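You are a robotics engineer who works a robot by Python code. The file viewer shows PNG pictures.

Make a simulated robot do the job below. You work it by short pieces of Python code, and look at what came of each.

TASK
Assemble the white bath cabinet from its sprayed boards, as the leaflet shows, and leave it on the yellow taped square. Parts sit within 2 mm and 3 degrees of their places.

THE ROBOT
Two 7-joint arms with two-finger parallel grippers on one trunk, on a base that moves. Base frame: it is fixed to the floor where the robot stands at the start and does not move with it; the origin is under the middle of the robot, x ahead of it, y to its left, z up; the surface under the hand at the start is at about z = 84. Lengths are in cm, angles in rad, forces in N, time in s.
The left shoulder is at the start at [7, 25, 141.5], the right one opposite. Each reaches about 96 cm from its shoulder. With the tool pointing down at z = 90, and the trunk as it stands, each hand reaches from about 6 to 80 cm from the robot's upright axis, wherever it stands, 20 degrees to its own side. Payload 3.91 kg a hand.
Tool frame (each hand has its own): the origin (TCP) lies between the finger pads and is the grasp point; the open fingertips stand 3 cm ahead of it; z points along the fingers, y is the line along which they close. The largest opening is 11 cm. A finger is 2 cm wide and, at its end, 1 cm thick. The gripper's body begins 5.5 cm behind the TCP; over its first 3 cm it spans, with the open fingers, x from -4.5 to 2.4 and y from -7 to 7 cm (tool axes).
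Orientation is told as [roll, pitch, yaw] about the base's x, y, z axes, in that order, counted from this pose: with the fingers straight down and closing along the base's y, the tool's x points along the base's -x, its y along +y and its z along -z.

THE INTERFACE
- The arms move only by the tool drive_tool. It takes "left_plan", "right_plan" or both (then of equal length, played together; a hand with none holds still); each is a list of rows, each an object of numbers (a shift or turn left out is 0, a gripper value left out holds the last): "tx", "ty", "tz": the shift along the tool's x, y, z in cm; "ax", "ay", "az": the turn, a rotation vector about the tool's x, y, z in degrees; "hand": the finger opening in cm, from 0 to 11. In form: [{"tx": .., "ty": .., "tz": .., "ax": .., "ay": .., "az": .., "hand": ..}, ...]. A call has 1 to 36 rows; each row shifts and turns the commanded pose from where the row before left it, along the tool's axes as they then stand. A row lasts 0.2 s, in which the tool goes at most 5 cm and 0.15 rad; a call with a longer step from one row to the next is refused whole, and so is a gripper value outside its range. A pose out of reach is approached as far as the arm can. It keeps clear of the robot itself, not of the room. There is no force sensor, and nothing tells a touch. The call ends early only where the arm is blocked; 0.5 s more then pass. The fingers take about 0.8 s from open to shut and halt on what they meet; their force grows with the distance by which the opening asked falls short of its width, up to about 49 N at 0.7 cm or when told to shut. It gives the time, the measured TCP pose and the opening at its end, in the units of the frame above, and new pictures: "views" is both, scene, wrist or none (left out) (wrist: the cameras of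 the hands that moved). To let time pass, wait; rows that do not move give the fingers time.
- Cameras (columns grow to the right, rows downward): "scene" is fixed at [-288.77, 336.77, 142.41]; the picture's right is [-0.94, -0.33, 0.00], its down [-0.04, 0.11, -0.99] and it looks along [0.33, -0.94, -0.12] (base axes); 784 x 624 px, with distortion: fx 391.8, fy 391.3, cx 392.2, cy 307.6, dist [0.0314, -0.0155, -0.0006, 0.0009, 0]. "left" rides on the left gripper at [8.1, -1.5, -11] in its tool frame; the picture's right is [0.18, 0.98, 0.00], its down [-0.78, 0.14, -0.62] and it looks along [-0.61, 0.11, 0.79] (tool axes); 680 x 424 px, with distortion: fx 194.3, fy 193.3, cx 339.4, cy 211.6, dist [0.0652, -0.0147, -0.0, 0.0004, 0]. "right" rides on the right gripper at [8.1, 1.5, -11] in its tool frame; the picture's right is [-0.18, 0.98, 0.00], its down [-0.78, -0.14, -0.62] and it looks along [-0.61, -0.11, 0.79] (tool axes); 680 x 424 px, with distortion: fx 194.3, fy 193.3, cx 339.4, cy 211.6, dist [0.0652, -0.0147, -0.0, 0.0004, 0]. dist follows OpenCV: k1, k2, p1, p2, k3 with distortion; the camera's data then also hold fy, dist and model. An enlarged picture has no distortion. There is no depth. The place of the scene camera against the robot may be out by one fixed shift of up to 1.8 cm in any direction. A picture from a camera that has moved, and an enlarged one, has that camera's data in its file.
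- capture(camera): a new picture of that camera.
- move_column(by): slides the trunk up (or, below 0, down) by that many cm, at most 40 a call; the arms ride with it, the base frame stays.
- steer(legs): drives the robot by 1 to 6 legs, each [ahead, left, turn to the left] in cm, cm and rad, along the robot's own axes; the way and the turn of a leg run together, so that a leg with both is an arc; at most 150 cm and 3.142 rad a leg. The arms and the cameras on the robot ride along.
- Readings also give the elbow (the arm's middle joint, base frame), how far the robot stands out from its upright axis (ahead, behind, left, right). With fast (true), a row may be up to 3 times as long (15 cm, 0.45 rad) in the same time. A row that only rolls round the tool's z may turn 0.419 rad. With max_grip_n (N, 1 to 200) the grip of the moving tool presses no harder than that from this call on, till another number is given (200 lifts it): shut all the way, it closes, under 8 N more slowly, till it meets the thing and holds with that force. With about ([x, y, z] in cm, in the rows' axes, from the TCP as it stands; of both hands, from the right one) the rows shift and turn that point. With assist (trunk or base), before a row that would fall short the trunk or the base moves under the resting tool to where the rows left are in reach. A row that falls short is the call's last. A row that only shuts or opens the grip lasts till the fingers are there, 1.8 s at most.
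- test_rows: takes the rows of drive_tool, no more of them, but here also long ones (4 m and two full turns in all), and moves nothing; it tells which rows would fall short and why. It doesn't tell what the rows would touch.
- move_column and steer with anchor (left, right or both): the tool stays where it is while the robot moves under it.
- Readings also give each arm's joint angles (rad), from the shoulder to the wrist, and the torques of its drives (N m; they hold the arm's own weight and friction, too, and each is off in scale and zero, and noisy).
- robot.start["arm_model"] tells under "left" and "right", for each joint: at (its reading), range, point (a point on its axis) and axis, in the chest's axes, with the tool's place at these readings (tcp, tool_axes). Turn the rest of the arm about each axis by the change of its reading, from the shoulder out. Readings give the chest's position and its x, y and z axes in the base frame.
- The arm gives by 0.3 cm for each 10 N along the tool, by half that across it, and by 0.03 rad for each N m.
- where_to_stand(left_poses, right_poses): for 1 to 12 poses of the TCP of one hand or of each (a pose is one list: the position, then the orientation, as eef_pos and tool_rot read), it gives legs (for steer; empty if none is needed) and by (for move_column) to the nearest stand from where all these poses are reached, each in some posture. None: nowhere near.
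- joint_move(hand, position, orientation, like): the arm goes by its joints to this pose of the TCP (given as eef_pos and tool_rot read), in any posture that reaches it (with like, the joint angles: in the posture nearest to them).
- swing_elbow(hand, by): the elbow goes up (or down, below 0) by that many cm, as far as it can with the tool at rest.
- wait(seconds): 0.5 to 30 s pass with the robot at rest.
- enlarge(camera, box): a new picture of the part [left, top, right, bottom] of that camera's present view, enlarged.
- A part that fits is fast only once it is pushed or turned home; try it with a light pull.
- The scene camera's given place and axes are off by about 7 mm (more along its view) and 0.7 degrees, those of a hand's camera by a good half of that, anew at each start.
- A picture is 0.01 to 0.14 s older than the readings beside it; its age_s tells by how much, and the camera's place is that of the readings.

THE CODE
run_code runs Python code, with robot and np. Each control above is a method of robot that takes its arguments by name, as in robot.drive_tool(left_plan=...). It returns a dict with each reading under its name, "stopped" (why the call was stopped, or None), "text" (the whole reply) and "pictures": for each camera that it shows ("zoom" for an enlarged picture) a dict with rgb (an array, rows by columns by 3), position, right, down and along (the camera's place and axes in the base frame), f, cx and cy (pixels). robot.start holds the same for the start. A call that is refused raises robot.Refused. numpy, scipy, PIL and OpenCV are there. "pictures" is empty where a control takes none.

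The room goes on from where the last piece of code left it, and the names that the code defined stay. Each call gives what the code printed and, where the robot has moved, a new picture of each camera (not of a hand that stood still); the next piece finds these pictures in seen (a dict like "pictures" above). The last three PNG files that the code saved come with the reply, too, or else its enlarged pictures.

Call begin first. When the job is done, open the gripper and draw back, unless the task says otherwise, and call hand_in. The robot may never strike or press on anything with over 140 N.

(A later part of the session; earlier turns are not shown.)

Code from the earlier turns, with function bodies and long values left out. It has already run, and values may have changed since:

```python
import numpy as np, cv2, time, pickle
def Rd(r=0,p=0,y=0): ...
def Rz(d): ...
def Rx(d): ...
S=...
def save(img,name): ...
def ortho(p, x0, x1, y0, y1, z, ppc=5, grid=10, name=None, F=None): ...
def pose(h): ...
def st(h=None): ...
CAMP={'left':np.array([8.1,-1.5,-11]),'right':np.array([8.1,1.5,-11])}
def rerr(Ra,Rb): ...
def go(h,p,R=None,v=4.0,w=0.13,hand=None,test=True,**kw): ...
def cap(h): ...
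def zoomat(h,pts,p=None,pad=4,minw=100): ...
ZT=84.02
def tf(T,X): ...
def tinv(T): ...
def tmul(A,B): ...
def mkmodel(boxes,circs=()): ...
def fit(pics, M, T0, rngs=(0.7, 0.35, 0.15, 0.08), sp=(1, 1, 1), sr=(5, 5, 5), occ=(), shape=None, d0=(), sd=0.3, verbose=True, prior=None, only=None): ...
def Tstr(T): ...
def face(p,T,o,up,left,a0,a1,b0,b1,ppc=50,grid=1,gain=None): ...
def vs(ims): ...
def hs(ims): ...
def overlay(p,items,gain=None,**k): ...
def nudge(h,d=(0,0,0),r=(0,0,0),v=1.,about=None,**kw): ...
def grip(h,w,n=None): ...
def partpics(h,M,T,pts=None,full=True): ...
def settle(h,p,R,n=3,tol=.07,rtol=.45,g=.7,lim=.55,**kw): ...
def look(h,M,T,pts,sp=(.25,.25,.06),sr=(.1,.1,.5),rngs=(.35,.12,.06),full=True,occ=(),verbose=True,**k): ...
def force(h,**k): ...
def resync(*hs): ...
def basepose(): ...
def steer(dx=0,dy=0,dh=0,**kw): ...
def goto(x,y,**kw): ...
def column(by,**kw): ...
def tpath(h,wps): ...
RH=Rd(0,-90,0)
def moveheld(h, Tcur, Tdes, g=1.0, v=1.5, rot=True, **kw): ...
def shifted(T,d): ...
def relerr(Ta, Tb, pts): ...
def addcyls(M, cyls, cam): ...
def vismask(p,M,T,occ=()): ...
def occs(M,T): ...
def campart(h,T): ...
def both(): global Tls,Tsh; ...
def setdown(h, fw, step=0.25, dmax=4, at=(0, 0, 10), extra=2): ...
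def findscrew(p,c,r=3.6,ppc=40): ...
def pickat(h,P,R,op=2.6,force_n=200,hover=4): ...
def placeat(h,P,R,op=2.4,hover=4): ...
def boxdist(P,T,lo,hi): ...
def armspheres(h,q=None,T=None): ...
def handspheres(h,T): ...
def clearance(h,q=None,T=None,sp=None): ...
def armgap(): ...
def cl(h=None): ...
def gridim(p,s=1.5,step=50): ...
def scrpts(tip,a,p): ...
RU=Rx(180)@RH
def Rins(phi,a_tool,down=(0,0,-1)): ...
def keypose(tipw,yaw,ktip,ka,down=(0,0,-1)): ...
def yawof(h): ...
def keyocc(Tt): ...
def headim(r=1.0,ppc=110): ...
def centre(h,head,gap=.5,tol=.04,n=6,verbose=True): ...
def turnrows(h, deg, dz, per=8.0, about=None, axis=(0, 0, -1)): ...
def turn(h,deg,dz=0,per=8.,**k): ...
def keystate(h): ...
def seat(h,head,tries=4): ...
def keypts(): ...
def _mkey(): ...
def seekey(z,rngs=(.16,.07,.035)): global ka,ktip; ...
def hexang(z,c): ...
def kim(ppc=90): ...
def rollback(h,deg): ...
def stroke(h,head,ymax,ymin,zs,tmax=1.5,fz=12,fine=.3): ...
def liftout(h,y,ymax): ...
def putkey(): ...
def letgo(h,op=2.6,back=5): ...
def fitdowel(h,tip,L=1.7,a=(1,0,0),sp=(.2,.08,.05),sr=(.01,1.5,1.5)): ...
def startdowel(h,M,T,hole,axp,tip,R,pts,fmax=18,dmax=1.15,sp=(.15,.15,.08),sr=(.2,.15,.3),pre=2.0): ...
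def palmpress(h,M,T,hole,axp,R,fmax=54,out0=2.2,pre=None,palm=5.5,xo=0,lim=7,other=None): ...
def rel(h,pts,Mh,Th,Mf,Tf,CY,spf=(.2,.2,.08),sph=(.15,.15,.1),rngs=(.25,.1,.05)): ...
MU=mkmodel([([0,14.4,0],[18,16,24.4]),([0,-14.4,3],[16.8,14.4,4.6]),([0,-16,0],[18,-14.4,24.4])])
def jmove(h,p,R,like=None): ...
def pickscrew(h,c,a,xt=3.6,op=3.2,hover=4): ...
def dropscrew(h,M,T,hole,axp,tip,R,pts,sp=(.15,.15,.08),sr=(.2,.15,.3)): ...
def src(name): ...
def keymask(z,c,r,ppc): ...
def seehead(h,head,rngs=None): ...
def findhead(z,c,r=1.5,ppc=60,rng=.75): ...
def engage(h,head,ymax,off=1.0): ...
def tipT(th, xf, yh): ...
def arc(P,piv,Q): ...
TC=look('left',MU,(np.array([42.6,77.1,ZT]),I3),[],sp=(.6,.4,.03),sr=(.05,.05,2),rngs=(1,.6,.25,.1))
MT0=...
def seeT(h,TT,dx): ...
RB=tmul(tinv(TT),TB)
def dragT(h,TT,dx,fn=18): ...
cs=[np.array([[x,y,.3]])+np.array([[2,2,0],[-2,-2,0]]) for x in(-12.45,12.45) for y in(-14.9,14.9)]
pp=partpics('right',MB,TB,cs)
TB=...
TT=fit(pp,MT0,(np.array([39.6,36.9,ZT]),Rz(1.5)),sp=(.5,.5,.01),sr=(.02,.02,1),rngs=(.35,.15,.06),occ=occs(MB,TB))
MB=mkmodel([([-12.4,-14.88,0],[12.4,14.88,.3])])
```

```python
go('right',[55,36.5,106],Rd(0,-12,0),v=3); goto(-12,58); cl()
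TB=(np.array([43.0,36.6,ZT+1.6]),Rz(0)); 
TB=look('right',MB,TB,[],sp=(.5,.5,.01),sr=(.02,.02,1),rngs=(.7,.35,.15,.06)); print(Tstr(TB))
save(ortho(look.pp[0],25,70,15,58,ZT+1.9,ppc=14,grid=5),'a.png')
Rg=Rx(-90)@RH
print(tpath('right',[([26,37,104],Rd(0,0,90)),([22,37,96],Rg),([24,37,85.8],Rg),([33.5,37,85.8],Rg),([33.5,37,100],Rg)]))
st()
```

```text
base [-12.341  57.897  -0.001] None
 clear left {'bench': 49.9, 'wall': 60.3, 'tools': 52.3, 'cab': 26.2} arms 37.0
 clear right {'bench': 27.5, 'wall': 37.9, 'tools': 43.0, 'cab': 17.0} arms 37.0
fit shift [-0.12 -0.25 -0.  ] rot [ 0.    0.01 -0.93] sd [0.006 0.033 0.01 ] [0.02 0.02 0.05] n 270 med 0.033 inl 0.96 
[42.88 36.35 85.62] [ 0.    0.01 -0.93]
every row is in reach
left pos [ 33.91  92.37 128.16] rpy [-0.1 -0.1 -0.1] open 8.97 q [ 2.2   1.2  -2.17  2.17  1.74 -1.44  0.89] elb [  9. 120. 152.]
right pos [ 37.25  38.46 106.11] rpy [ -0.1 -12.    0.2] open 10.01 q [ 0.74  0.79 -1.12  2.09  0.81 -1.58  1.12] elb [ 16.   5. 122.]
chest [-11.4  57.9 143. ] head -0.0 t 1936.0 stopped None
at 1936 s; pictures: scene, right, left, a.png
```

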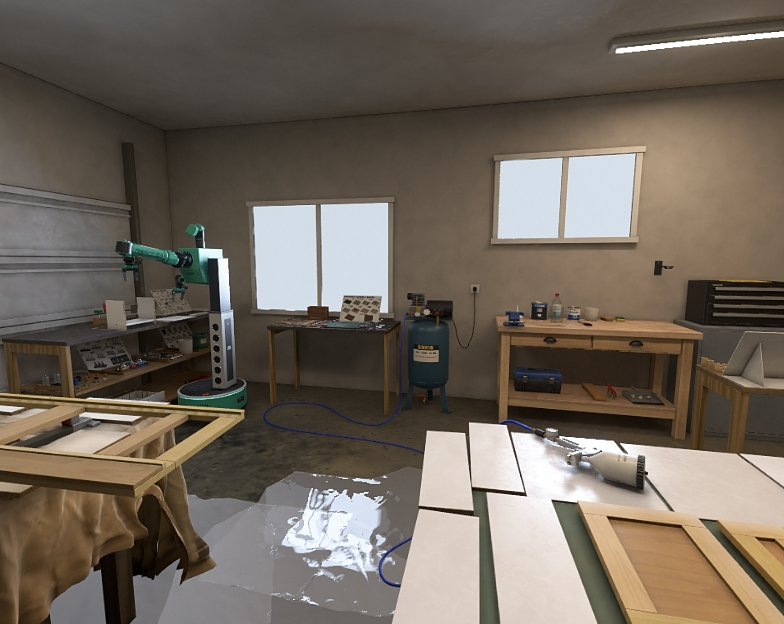

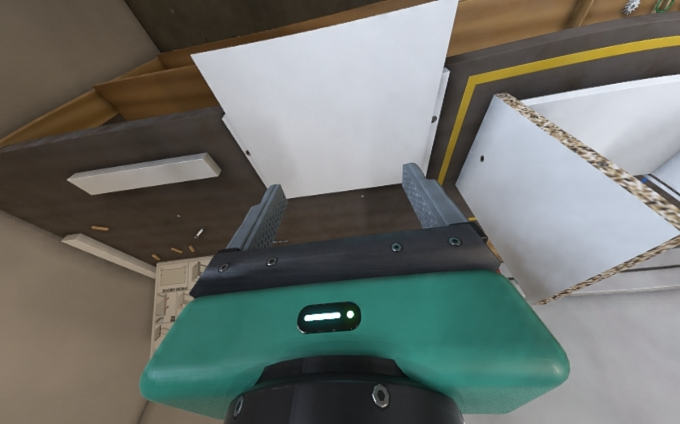

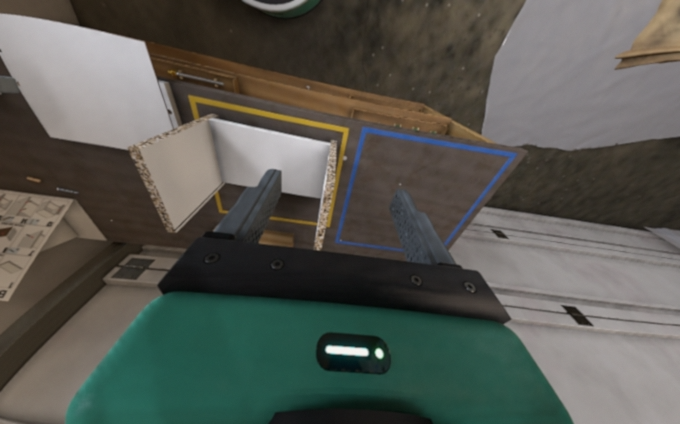

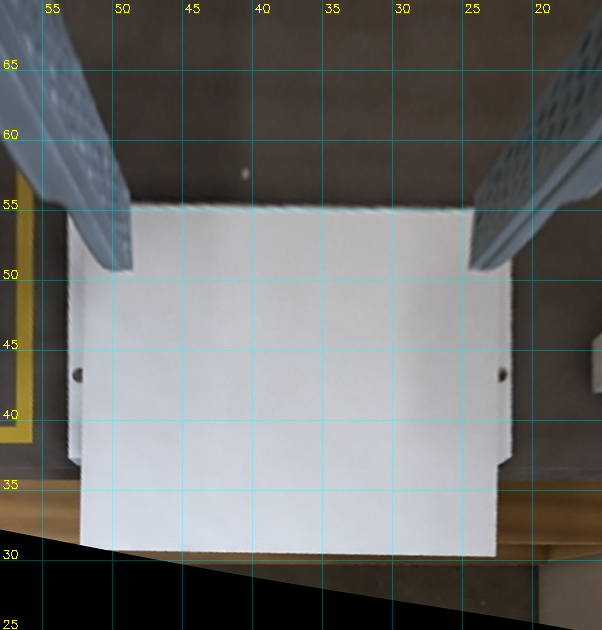

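```python
TB=fit(look.pp,MB,(np.array([42.9,37.35,ZT+1.6]),Rz(-.9)),sp=(.3,.3,.01),sr=(.02,.02,1),rngs=(.3,.15,.06)); print(Tstr(TB))
yb=TB[0][1]
go('right',[26,yb,104],Rd(0,0,90),v=4,hand=3); go('right',[22,yb,96],Rg,v=4); st()
Rgb=TB[1]@Rg
go('right',[24.5,yb,ZT+1.75],Rgb,v=2); print(settle('right',[25.5,yb+.25,ZT+1.75],Rgb,v=1)); st(); cl()
p=cap('right'); save(overlay(p,[tf(TB,MB['P'][::2])]),'a.png')
```

```text
fit shift [-0.   -0.14 -0.01] rot [ 0.    0.   -0.08] sd [0.007 0.016 0.009] [0.02 0.02 0.05] n 327 med 0.032 inl 0.99 
[42.9  37.21 85.61] [ 0.    0.   -0.98]
left pos [ 33.89  92.4  128.06] rpy [-0.1 -0.1 -0.1] open 8.97 q [ 2.2   1.2  -2.17  2.17  1.74 -1.44  0.89] elb [  9. 120. 152.]
right pos [21.92 37.21 95.97] rpy [-90.2  -0.1  90. ] open 2.97 q [ 0.31  0.8  -1.76  1.91 -1.36 -1.61  0.5 ] elb [  4.   5. 115.]
chest [-11.4  58.  143. ] head -0.0 t 1942.6 stopped None
(array([0.152, 0.069, 0.13 ]), array([0.115, 0.014, 0.042]))
left pos [ 33.89  92.42 128.05] rpy [-0.1 -0.1 -0.1] open 8.97 q [ 2.19  1.2  -2.17  2.17  1.74 -1.44  0.89] elb [  9. 120. 152.]
right pos [25.35 37.39 85.64] rpy [-90.    0.1  89. ] open 2.97 q [ 0.3   0.64 -1.74  1.52 -1.32 -1.56  0.7 ] elb [  5.  11. 111.]
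chest [-11.4  58.  143.1] head -0.0 t 1946.6 stopped None
 clear left {'bench': 49.8, 'wall': 60.3, 'tools': 52.3, 'cab': 26.1} arms 37.0
 clear right {'bench': 17.8, 'wall': 43.2, 'tools': 62.3, 'cab': 30.0} arms 37.0
at 1947 s; pictures: scene, right, a.png
```

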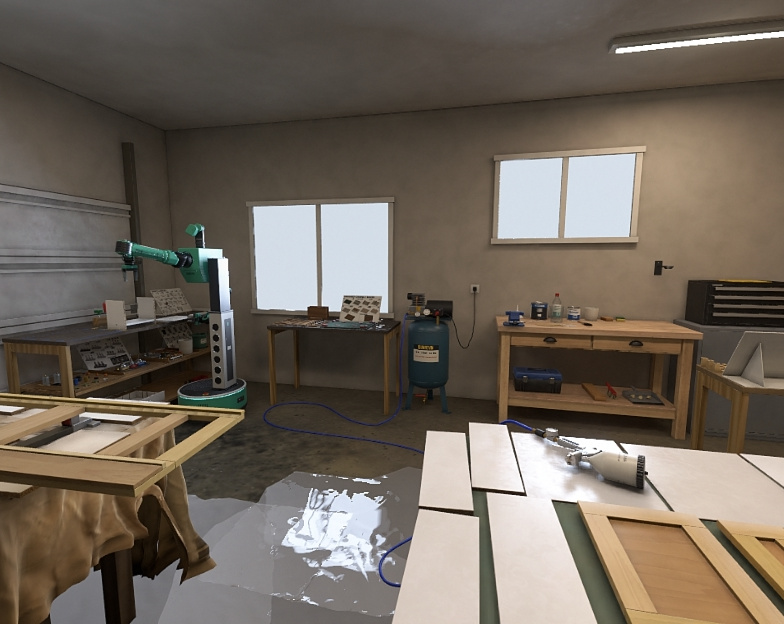

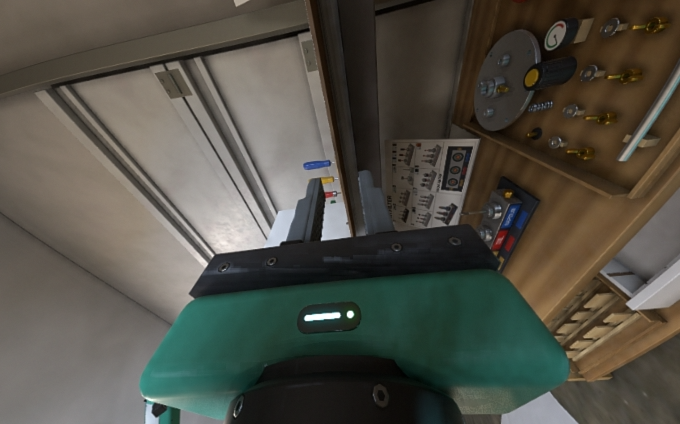

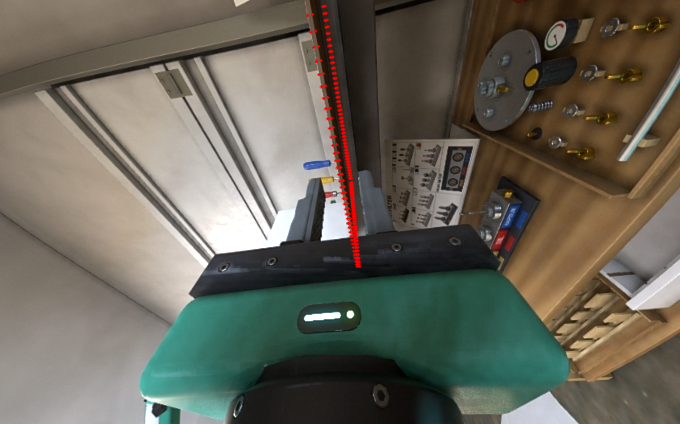

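```python
P=tf(TB,np.array([-12.4+2.9,0,.15])); print(P)
print(settle('right',P,Rgb,v=1)); print(force('right'))
print(grip('right',0,200),force('right'),pose('right')[0])
GB=tmul(tinv(pose('right')),TB); print(Tstr(GB))
nudge('right',[0,0,1.5],v=.5); print(force('right')); nudge('right',[0,0,8],v=2); print(force('right'),S['right_opening'])
TBh=tmul(pose('right'),GB)
go('left',[30,75,125],Rx(-45)@Rd(0,0,-90),v=4); cl()
p=cap('left'); save(overlay(p,[tf(TBh,MB['P'][::3])]),'a.png')
```

```text
[33.397 37.372 85.761]
(array([0.107, 0.049, 0.021]), array([-0.003, -0.214,  0.042]))
[-0.6 -0.3  1. ]
0.27 [-0.8 -0.2  3.3] [33.295 37.192 85.87 ]
[-0.17  0.23  9.6 ] [155.18 -89.83 -65.18]
[-1.3 -0.1  3. ]
[-0.4 -0.7  4.7] 0.27
 clear left {'bench': 42.0, 'wall': 62.3, 'tools': 50.1, 'cab': 21.6} arms 37.0
 clear right {'bench': 11.0, 'wall': 39.5, 'tools': 54.5, 'cab': 24.6} arms 37.0
at 1957 s; pictures: scene, right, left, a.png
```

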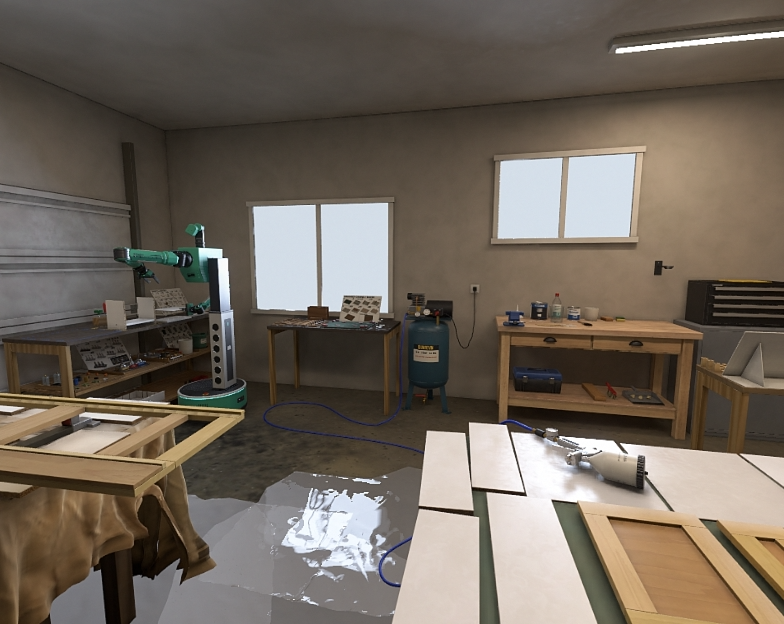

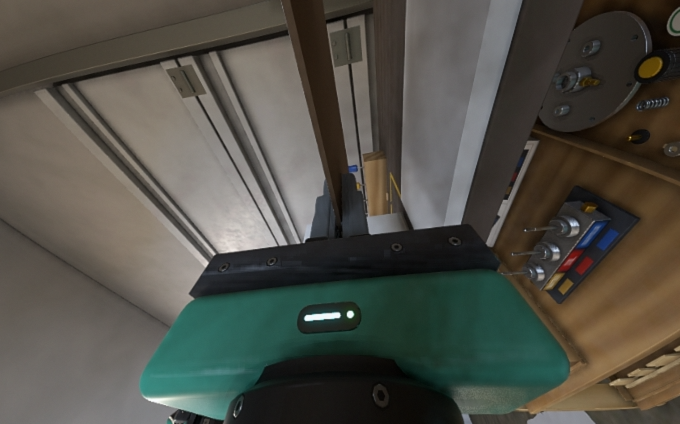

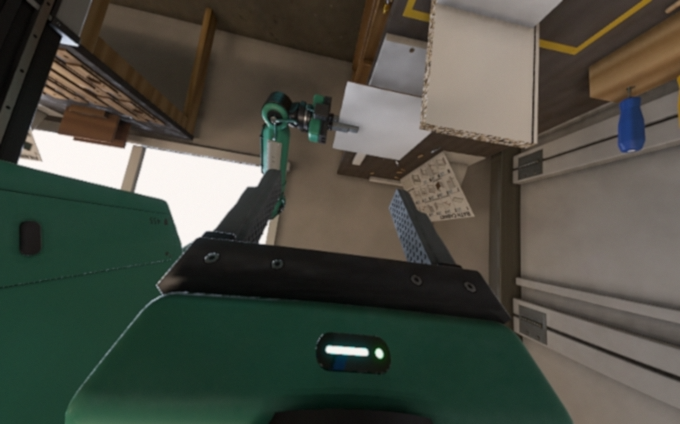

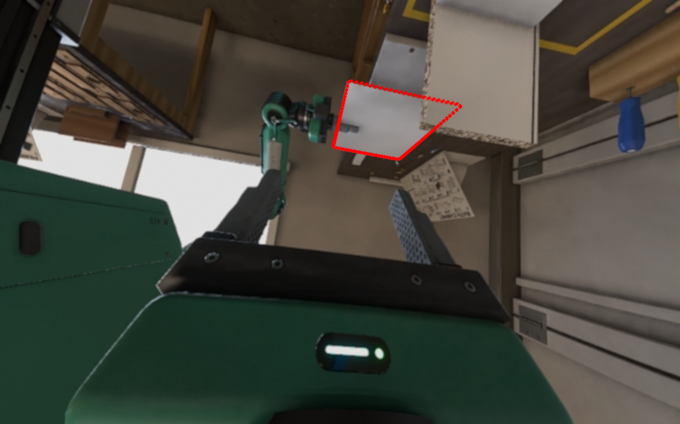

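```python
GB=(np.array([-.17,.15,9.6]),np.round(GB[1]))
go('left',[34,100,128],Rd(0,0,-90),v=4)
column(10)
wp=[([40,35,114],Rg),([44,33,119],Rd(0,0,90)),([44,33,119],Rd(0,0,0)),([44,33,119],Rd(0,0,-90)),([44,33,134],Rd(0,0,-90))]
print(tpath('right',wp))
for p,R in wp[:4]:
    go('right',p,R,v=3,w=.09); st('right') if False else None; cl('right')
st(); print(S['right_opening'])
TBh=tmul(pose('right'),GB); p=cap('left'); save(overlay(p,[tf(TBh,MB['P'][::3])]),'a.png')
```

```text
chest z 150.34 None
every row is in reach
 clear right {'bench': 23.5, 'wall': 35.2, 'tools': 49.4, 'cab': 23.4} arms 37.0
 clear right {'bench': 40.8, 'wall': 36.0, 'tools': 41.7, 'cab': 29.3} arms 37.0
 clear right {'bench': 41.0, 'wall': 36.4, 'tools': 42.5, 'cab': 27.3} arms 37.0
 clear right {'bench': 40.8, 'wall': 37.0, 'tools': 42.6, 'cab': 27.4} arms 37.0
left pos [ 34.03  99.75 134.85] rpy [ -0.1  -0.2 -90.3] open 8.97 q [ 2.03  1.39 -1.98  2.1   1.67 -1.57 -0.88] elb [  4. 122. 154.]
right pos [ 43.89  33.04 119.08] rpy [  0.2  -0.2 -89.7] open 0.27 q [ 1.03  0.83 -1.18  1.84  1.21 -1.64  2.49] elb [ 20.   4. 137.]
chest [-11.2  58.  150.6] head -0.0 t 1974.0 stopped None
0.27
at 1974 s; pictures: scene, right, left, a.png
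```

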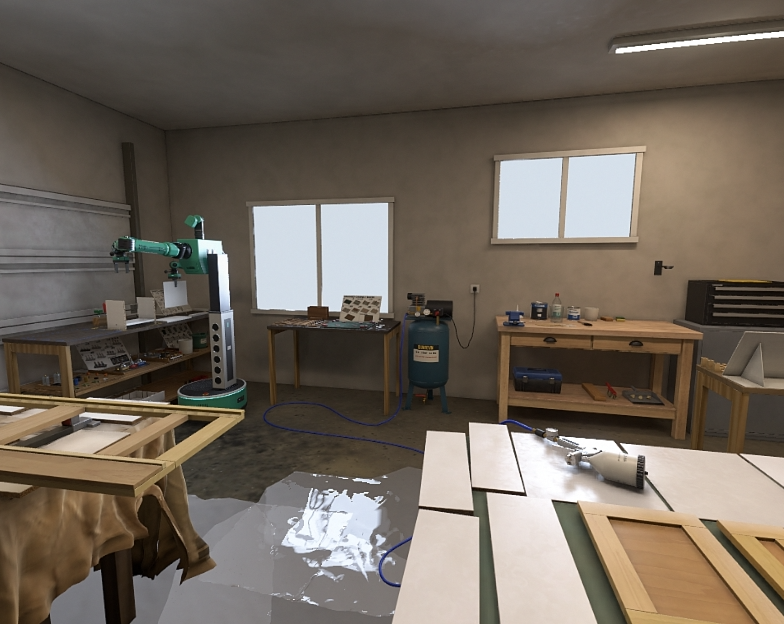

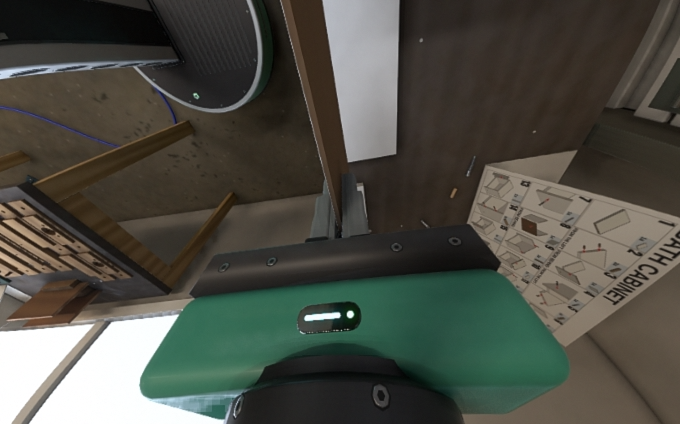

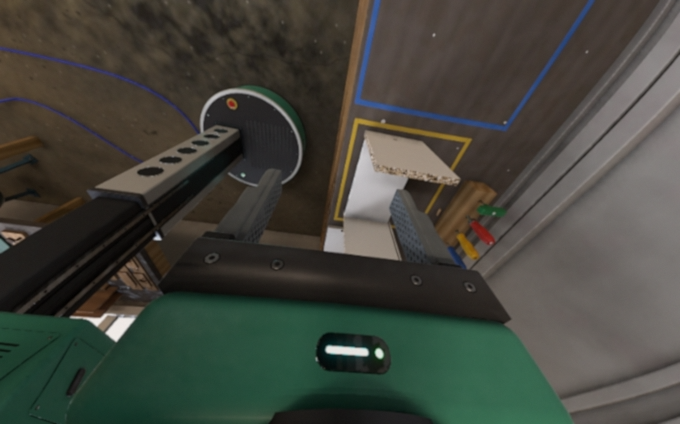

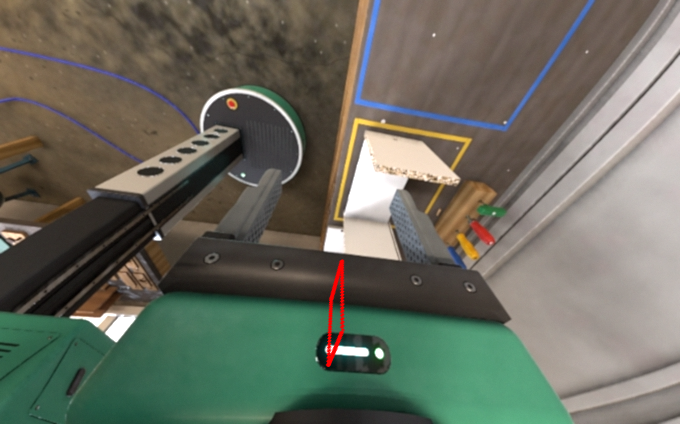

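```python
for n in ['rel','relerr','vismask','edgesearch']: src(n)
go('right',[43,40,134.5],Rd(0,0,-90),v=3); go('left',[36,92,132],Rd(0,0,-90),v=4); cl()
goto(4,86); st(); cl()
Rl=Rx(20)@Rz(-90)@RU
gl=tf(TC,np.array([17.25,14.9,24.4])); print(gl)
cam=gl+22*np.array([-.1,np.cos(np.radians(50)),np.sin(np.radians(50))]); Pl=cam-Rl@CAMP['left']; print(Pl)
print(tpath('left',[(Pl+[0,8,8],Rl),(Pl,Rl)]))
```

```text
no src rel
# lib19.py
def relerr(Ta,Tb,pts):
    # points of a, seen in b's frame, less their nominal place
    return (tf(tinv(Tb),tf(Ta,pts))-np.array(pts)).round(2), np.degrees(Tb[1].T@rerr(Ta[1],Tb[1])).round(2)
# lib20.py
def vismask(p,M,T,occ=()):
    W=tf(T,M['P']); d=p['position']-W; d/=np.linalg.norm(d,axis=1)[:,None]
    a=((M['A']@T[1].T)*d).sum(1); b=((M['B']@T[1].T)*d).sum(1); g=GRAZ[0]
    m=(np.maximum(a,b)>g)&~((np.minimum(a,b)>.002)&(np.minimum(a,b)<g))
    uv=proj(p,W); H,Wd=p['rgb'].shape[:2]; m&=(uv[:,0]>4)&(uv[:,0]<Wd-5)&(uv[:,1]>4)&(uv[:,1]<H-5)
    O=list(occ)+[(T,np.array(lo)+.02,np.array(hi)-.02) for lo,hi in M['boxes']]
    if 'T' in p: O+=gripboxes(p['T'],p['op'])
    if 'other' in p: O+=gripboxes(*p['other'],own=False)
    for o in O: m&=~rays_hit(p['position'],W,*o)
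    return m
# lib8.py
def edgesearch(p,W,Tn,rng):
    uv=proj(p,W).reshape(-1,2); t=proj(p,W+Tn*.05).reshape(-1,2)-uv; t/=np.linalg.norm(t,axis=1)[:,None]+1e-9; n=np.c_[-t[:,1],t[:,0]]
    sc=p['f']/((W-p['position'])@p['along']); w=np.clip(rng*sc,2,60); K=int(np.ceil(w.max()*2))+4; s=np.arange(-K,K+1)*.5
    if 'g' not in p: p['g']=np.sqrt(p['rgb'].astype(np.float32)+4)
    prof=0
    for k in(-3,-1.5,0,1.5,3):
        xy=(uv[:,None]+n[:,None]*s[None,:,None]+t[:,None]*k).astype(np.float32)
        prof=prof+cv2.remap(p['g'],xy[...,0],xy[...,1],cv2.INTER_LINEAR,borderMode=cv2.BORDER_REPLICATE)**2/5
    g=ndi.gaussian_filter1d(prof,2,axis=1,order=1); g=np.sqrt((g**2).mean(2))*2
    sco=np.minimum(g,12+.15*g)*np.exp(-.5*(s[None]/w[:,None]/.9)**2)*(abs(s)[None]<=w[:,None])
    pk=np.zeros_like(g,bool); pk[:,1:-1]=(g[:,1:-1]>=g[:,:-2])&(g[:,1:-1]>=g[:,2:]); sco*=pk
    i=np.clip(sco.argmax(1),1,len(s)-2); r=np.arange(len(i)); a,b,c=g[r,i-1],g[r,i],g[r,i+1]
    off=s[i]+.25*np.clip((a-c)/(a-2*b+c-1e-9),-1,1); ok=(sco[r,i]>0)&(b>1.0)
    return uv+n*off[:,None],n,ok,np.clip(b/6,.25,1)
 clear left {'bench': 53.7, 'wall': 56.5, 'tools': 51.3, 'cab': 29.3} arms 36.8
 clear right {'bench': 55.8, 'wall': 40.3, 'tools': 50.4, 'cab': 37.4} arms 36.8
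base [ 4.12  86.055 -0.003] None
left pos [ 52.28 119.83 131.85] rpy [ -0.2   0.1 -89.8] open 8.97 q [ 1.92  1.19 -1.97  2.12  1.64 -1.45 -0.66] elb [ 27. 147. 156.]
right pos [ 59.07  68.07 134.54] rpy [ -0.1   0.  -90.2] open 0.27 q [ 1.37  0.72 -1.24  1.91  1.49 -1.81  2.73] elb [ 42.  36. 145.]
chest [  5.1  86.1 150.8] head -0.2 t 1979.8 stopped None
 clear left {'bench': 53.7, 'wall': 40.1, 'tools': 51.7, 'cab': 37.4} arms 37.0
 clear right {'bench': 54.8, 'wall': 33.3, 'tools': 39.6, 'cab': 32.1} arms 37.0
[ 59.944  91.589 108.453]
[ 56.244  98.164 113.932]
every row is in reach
at 1980 s; pictures: scene, right, left
```

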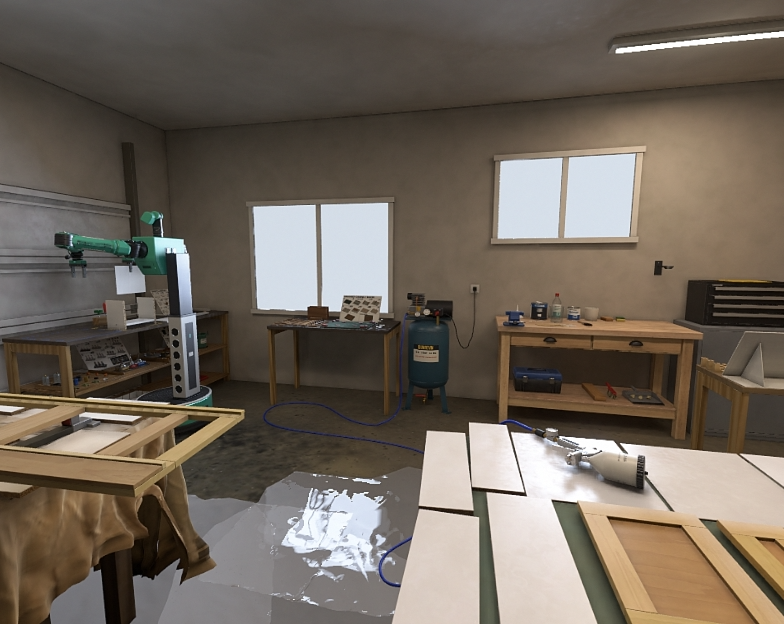

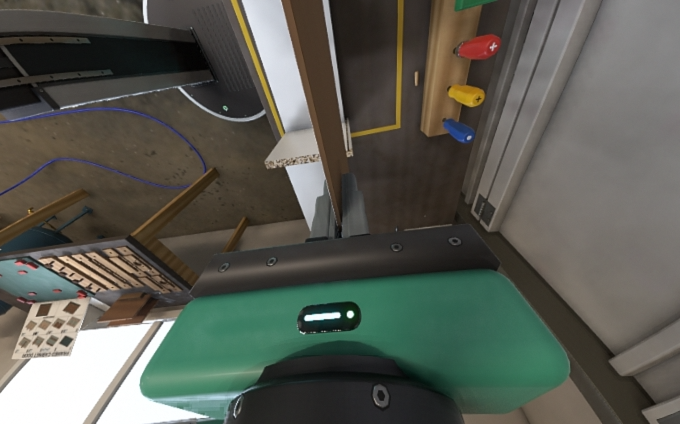

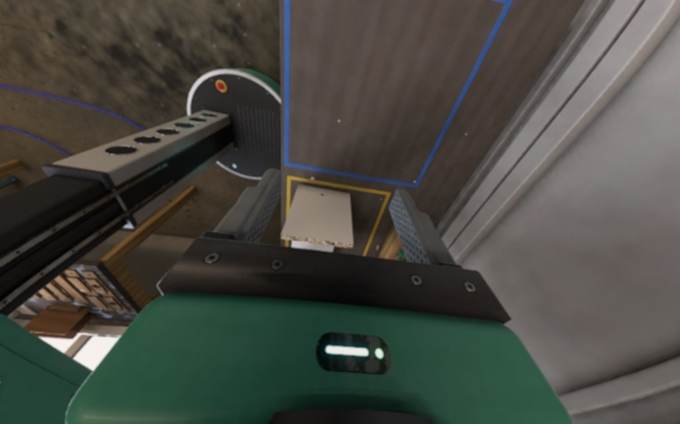

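```python
goto(4,95); st()
grip('left',11)
go('left',Pl+[0,10,8],Rl,v=3); go('left',Pl,Rl,v=2); cl(); st()
TC=look('left',MU,TC,[np.array([[18,16,24.4],[10,14.4,24.4]]),np.array([[18,-16,24.4],[10,-14.4,24.4]])],sp=(.3,.3,.1),sr=(.2,.2,.6),rngs=(.35,.15,.06)); print(Tstr(TC))
z1=zoomat('left',[tf(TC,np.array([17.25,14.9,24.4]))],minw=60); z2=zoomat('left',[tf(TC,np.array([17.25,-14.9,24.4]))],minw=60)
f1=face(z1,TC,[0,0,24.4],[1,0,0],[0,1,0],15.5,18.5,13.9,16.5,ppc=150,grid=.5)
save(hs([overlay(z1,[tf(TC,MU['P'])]),overlay(z2,[tf(TC,MU['P'])])]),'a.png'); save(f1,'b.png')
```

```text
base [ 3.834 95.235 -0.003] None
left pos [ 52.   129.09 131.94] rpy [ -0.1  -0.1 -89.7] open 8.97 q [ 1.92  1.19 -1.97  2.12  1.64 -1.44 -0.66] elb [ 27. 156. 156.]
right pos [ 59.01  77.28 134.69] rpy [  0.   -0.1 -90.2] open 0.27 q [ 1.37  0.72 -1.24  1.91  1.49 -1.81  2.73] elb [ 42.  44. 145.]
chest [  4.8  95.2 150.7] head -0.2 t 1981.5 stopped None
 clear left {'bench': 28.1, 'wall': 36.0, 'tools': 28.5, 'cab': 12.1} arms 24.6
 clear right {'bench': 54.6, 'wall': 33.4, 'tools': 39.5, 'cab': 33.2} arms 24.6
left pos [ 56.2   98.   113.72] rpy [ 0.4 69.8 90.5] open 11.0 q [ 0.96  0.74 -1.55  1.7   2.47 -0.5   1.55] elb [ 37. 145. 133.]
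right pos [ 58.85  76.71 134.58] rpy [  0.1   0.2 -90.4] open 0.27 q [ 1.37  0.72 -1.24  1.91  1.49 -1.81  2.73] elb [ 42.  45. 145.]
chest [  4.9  94.7 150.7] head -0.2 t 1990.6 stopped None
fit shift [ 0.16  0.04 -0.14] rot [ 0.11 -0.02  0.1 ] sd [0.006 0.036 0.022] [0.05 0.03 0.03] n 562 med 0.044 inl 0.82 
[42.57 77.07 83.91] [ 0.13 -0.02 -1.  ]
at 1991 s; pictures: scene, right, left, a.png, b.png
```

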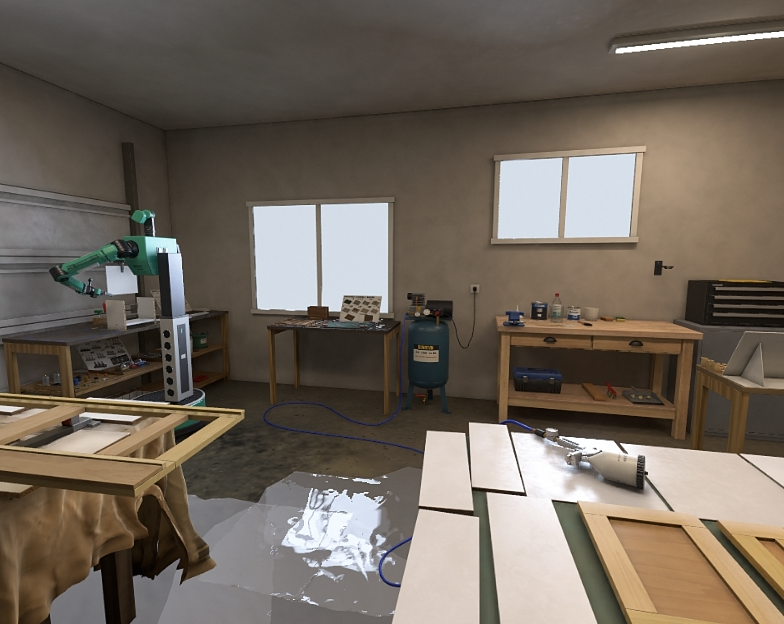

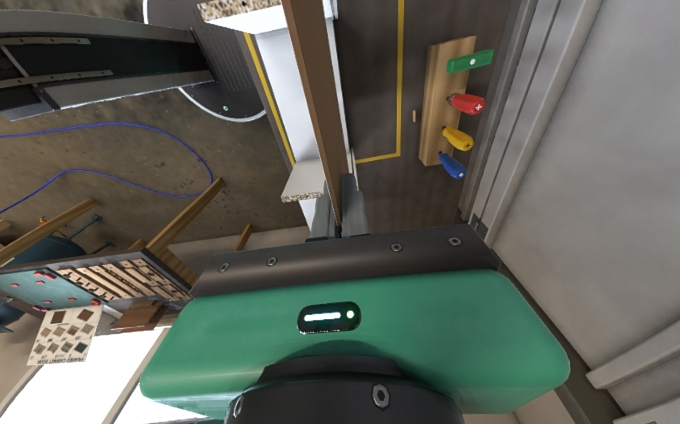

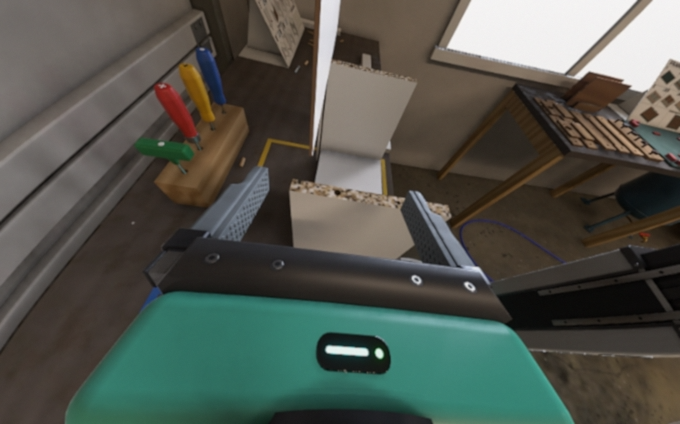

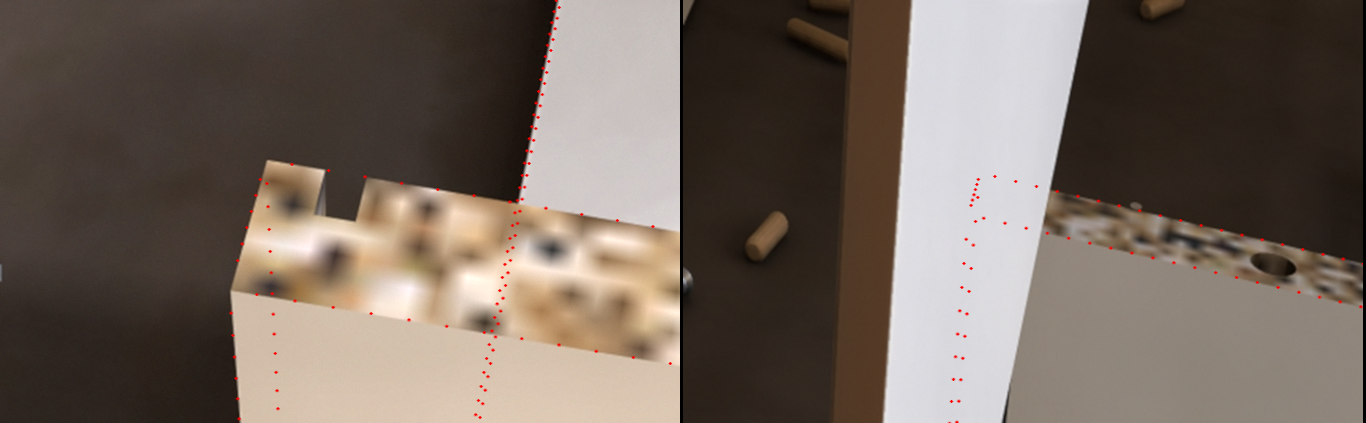

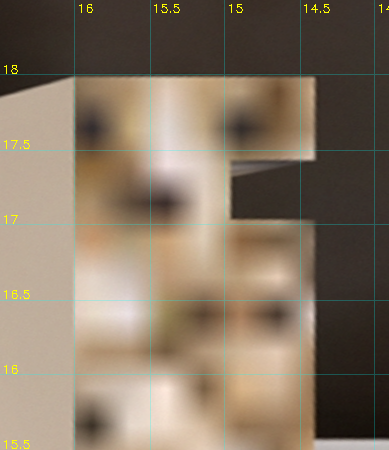

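```python
code='''
def sidebx(s):
    f=lambda a,b:(min(s*a,s*b),max(s*a,s*b))
    y1=f(14.4,16); y2=f(14.95,16)
    return [([0,y1[0],0],[17.05,y1[1],24.4]),([17.05,y2[0],0],[17.45,y2[1],24.4]),([17.45,y1[0],0],[18,y1[1],24.4])]
MG=mkmodel([([0,-14.4,3],[16.8,14.4,4.6])]+sidebx(1)+sidebx(-1))
RBc=np.array([[0,0,-1.],[0,-1,0],[-1,0,0]]).T
def Bhome(dz=0,dy=0,dx=0,roll=0): return (np.array([17.4+dx,dy,12.4+dz]),Rx(roll)@RBc)
BL=np.array([12.4,-14.9,.15]); BR=np.array([12.4,14.9,.15])
def seeB(TC,show=True,zz=24.4):
    TBh=tmul(pose('right'),GB); pts=[tf(TC,np.array([[17.25,s*14.9,zz]])) for s in(1,-1)]
    pp=[cap('left')]+[zoomat('left',P,minw=70) for P in pts]
    for p in pp: p['other']=(pose('right'),S['right_opening'])
    oB=[(TBh,np.array(lo)-.12,np.array(hi)+.12) for lo,hi in MB['boxes']]
    T1=fit(pp,MG,TC,sp=(.2,.2,.1),sr=(.2,.2,.3),rngs=(.2,.1,.05),occ=oB,verbose=False); i1=fit.last['inl']
    T2=fit(pp,MB,tmul(T1,tmul(tinv(TC),TBh)) if False else TBh,sp=(.3,.3,.3),sr=(.6,.6,.6),rngs=seeB.r,occ=occs(MG,T1),verbose=False); i2=fit.last['inl']
    c=tf(tinv(T1),tf(T2,np.array([BL,BR]))); r=np.degrees(rerr(T1[1].T@T2[1],RBc))
    print('L',(c[0]-[17.25,14.9,24.4]).round(2),'R',(c[1]-[17.25,-14.9,24.4]).round(2),'rot',r.round(2),'inl %.2f %.2f'%(i1,i2))
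    if show: save(vs([hs([overlay(p,[tf(T1,MG['P'][vismask(p,MG,T1,oB)]),tf(T2,MB['P'][vismask(p,MB,T2,occs(MG,T1))])]) for p in pp[1:]]),hs([p['rgb'] for p in pp[1:]])]),'a.png')
    seeB.pp=pp; return T1,T2,c
seeB.r=(.3,.15,.06)
'''
open('lib38.py','w').write(code); exec(code); MB=mkmodel([([-12.4,-14.9,0],[12.4,14.9,.3])])
resync('right'); TBh=tmul(pose('right'),GB); print(Tstr(tmul(tinv(TC),TBh)))
moveheld('right',TBh,tmul(TC,Bhome(24.4+1.2)),v=1); cl()
T1,T2,c=seeB(TC)
```

```text
[16.46 -0.11 41.07] [-108.65   89.89   71.99]
 clear left {'bench': 28.0, 'wall': 36.0, 'tools': 28.4, 'cab': 12.1} arms 22.4
 clear right {'bench': 53.1, 'wall': 32.5, 'tools': 36.3, 'cab': 30.8} arms 22.4
L [-0.03  0.07  0.97] R [0.09 0.07 1.13] rot [-0.32  0.09  0.23] inl 0.74 0.87
at 1992 s; pictures: scene, right, a.png
```

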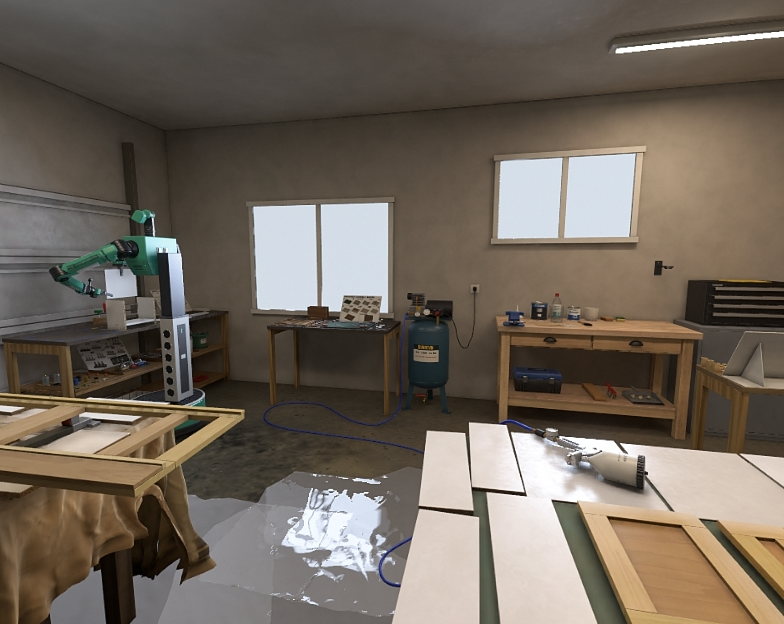

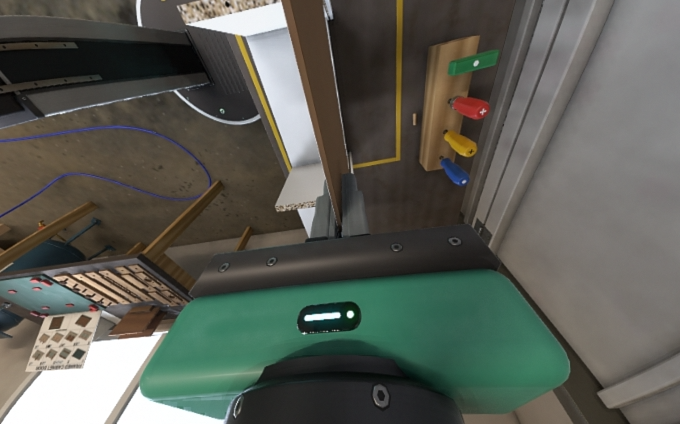

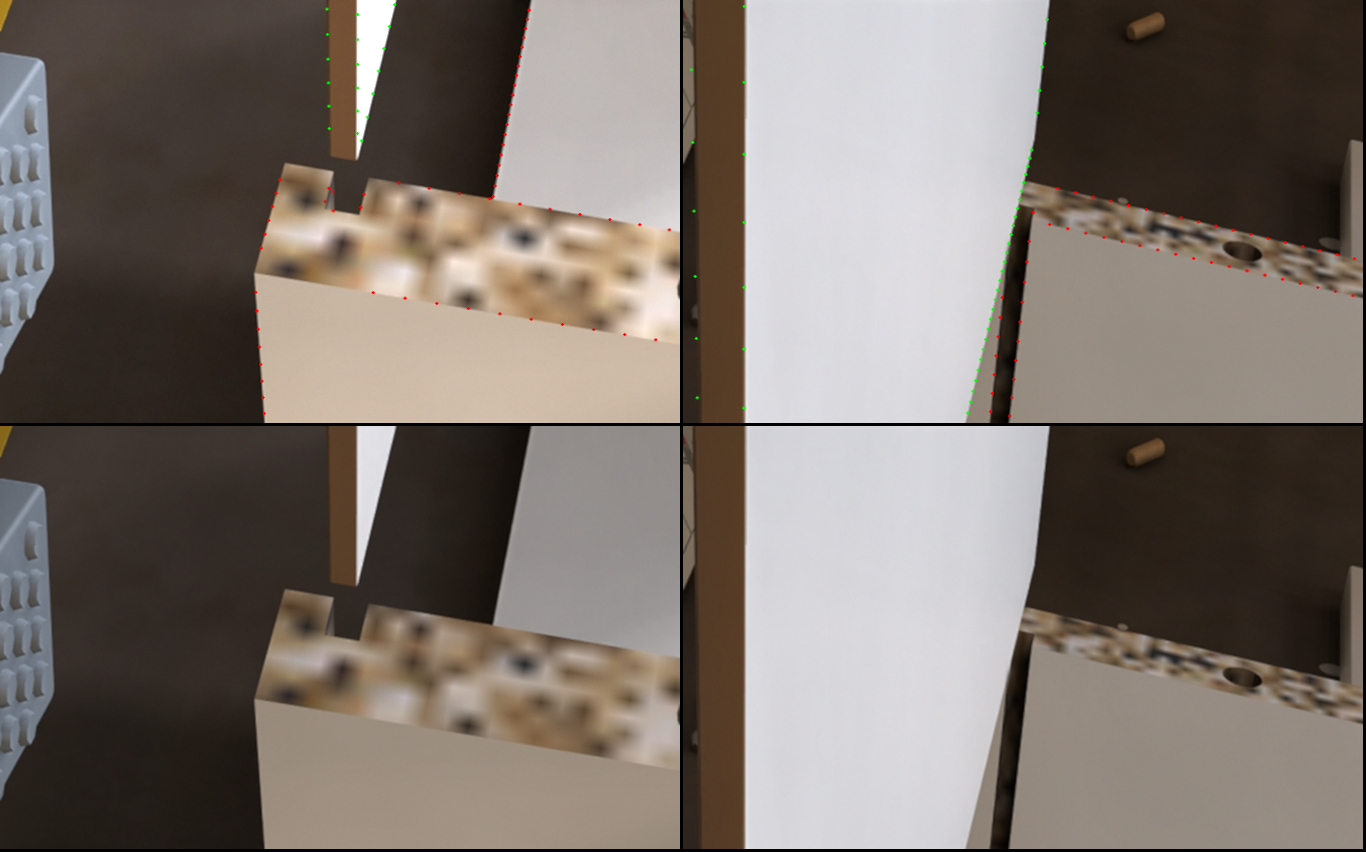

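```python
def Bdes(dy,dz,tilt,dx=0):
    R=Rx(-tilt)@RBc; return (np.array([17.25+dx,14.9+dy,24.4+dz])-R@BL,R)
def stepB(dy,dz,tilt,g=1.,v=.5,show=True):
    global T1,T2,c,GB,TC
    moveheld('right',T2,tmul(T1,Bdes(dy,dz,tilt)),g=g,v=v)
    T1,T2,c=seeB(TC,show); TC=T1; GB=tmul(tinv(pose('right')),T2); print('   F',force('right'))
GB=tmul(tinv(pose('right')),T2); TC=T1
stepB(-.95,.5,2.5)
stepB(-.95,-.6,2.5)
stepB(-.8,-.6,2.5)
```

```text
L [ 0.02 -1.19  0.24] R [-0.04 -1.16  1.7 ] rot [-2.81  0.02 -0.11] inl 0.76 0.87
   F [0.8 0.6 2. ]
L [-0.02 -1.01 -0.68] R [-0.09 -0.97  0.84] rot [-2.92 -0.09 -0.12] inl 0.74 0.83
   F [ 0.3 -0.6  1.2]
L [ 0.05 -0.83 -0.68] R [-0.02 -0.8   0.63] rot [-2.53  0.2  -0.14] inl 0.76 0.95
   F [1.5 0.2 1.9]
at 1994 s; pictures: scene, right, a.png
```

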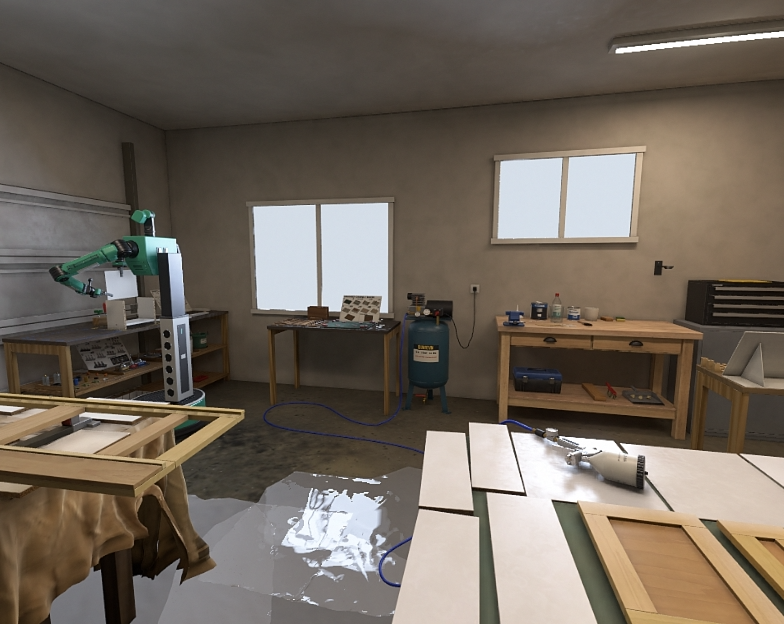

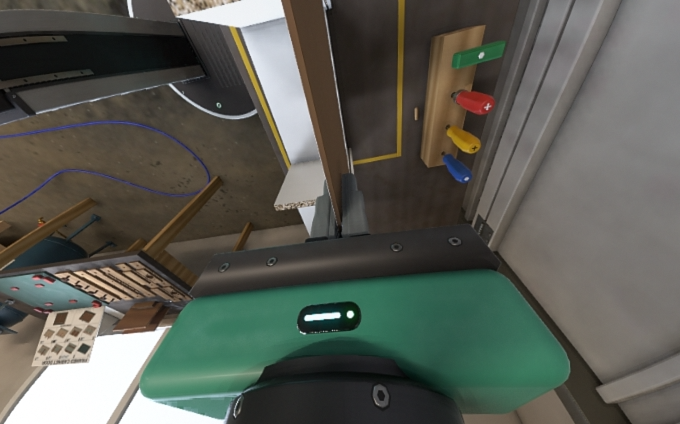

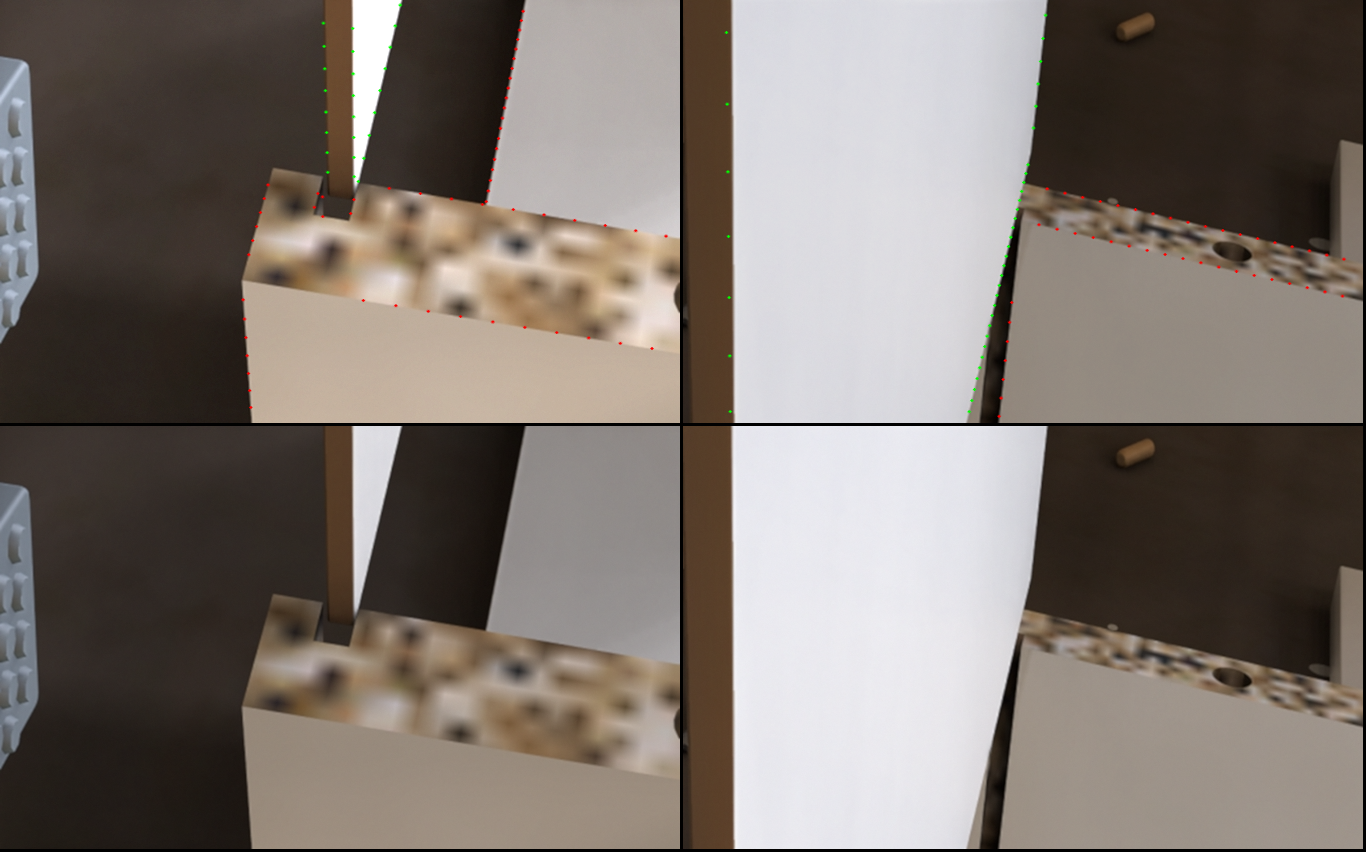

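```python
for dy in(-.55,-.3,-.08):
    stepB(dy,-.65,2.5)
    if np.linalg.norm(force('right')[:2])>4 or abs(c[0][1]-14.9-dy)>.2: break
```

```text
L [ 0.16 -0.68 -0.82] R [ 0.09 -0.65  0.58] rot [-2.69 -0.24 -0.12] inl 0.76 0.92
   F [1.1 0.4 2.4]
L [-0.08 -0.24 -0.65] R [ 0.14 -0.22  0.61] rot [-2.41 -0.07  0.42] inl 0.76 0.92
   F [-0.8  0.4  2.1]
L [ 0.09 -0.22 -0.81] R [ 0.   -0.18  0.75] rot [-3.   -0.19 -0.15] inl 0.77 0.93
   F [-0.  -0.3  2. ]
at 1996 s; pictures: scene, right, a.png
```

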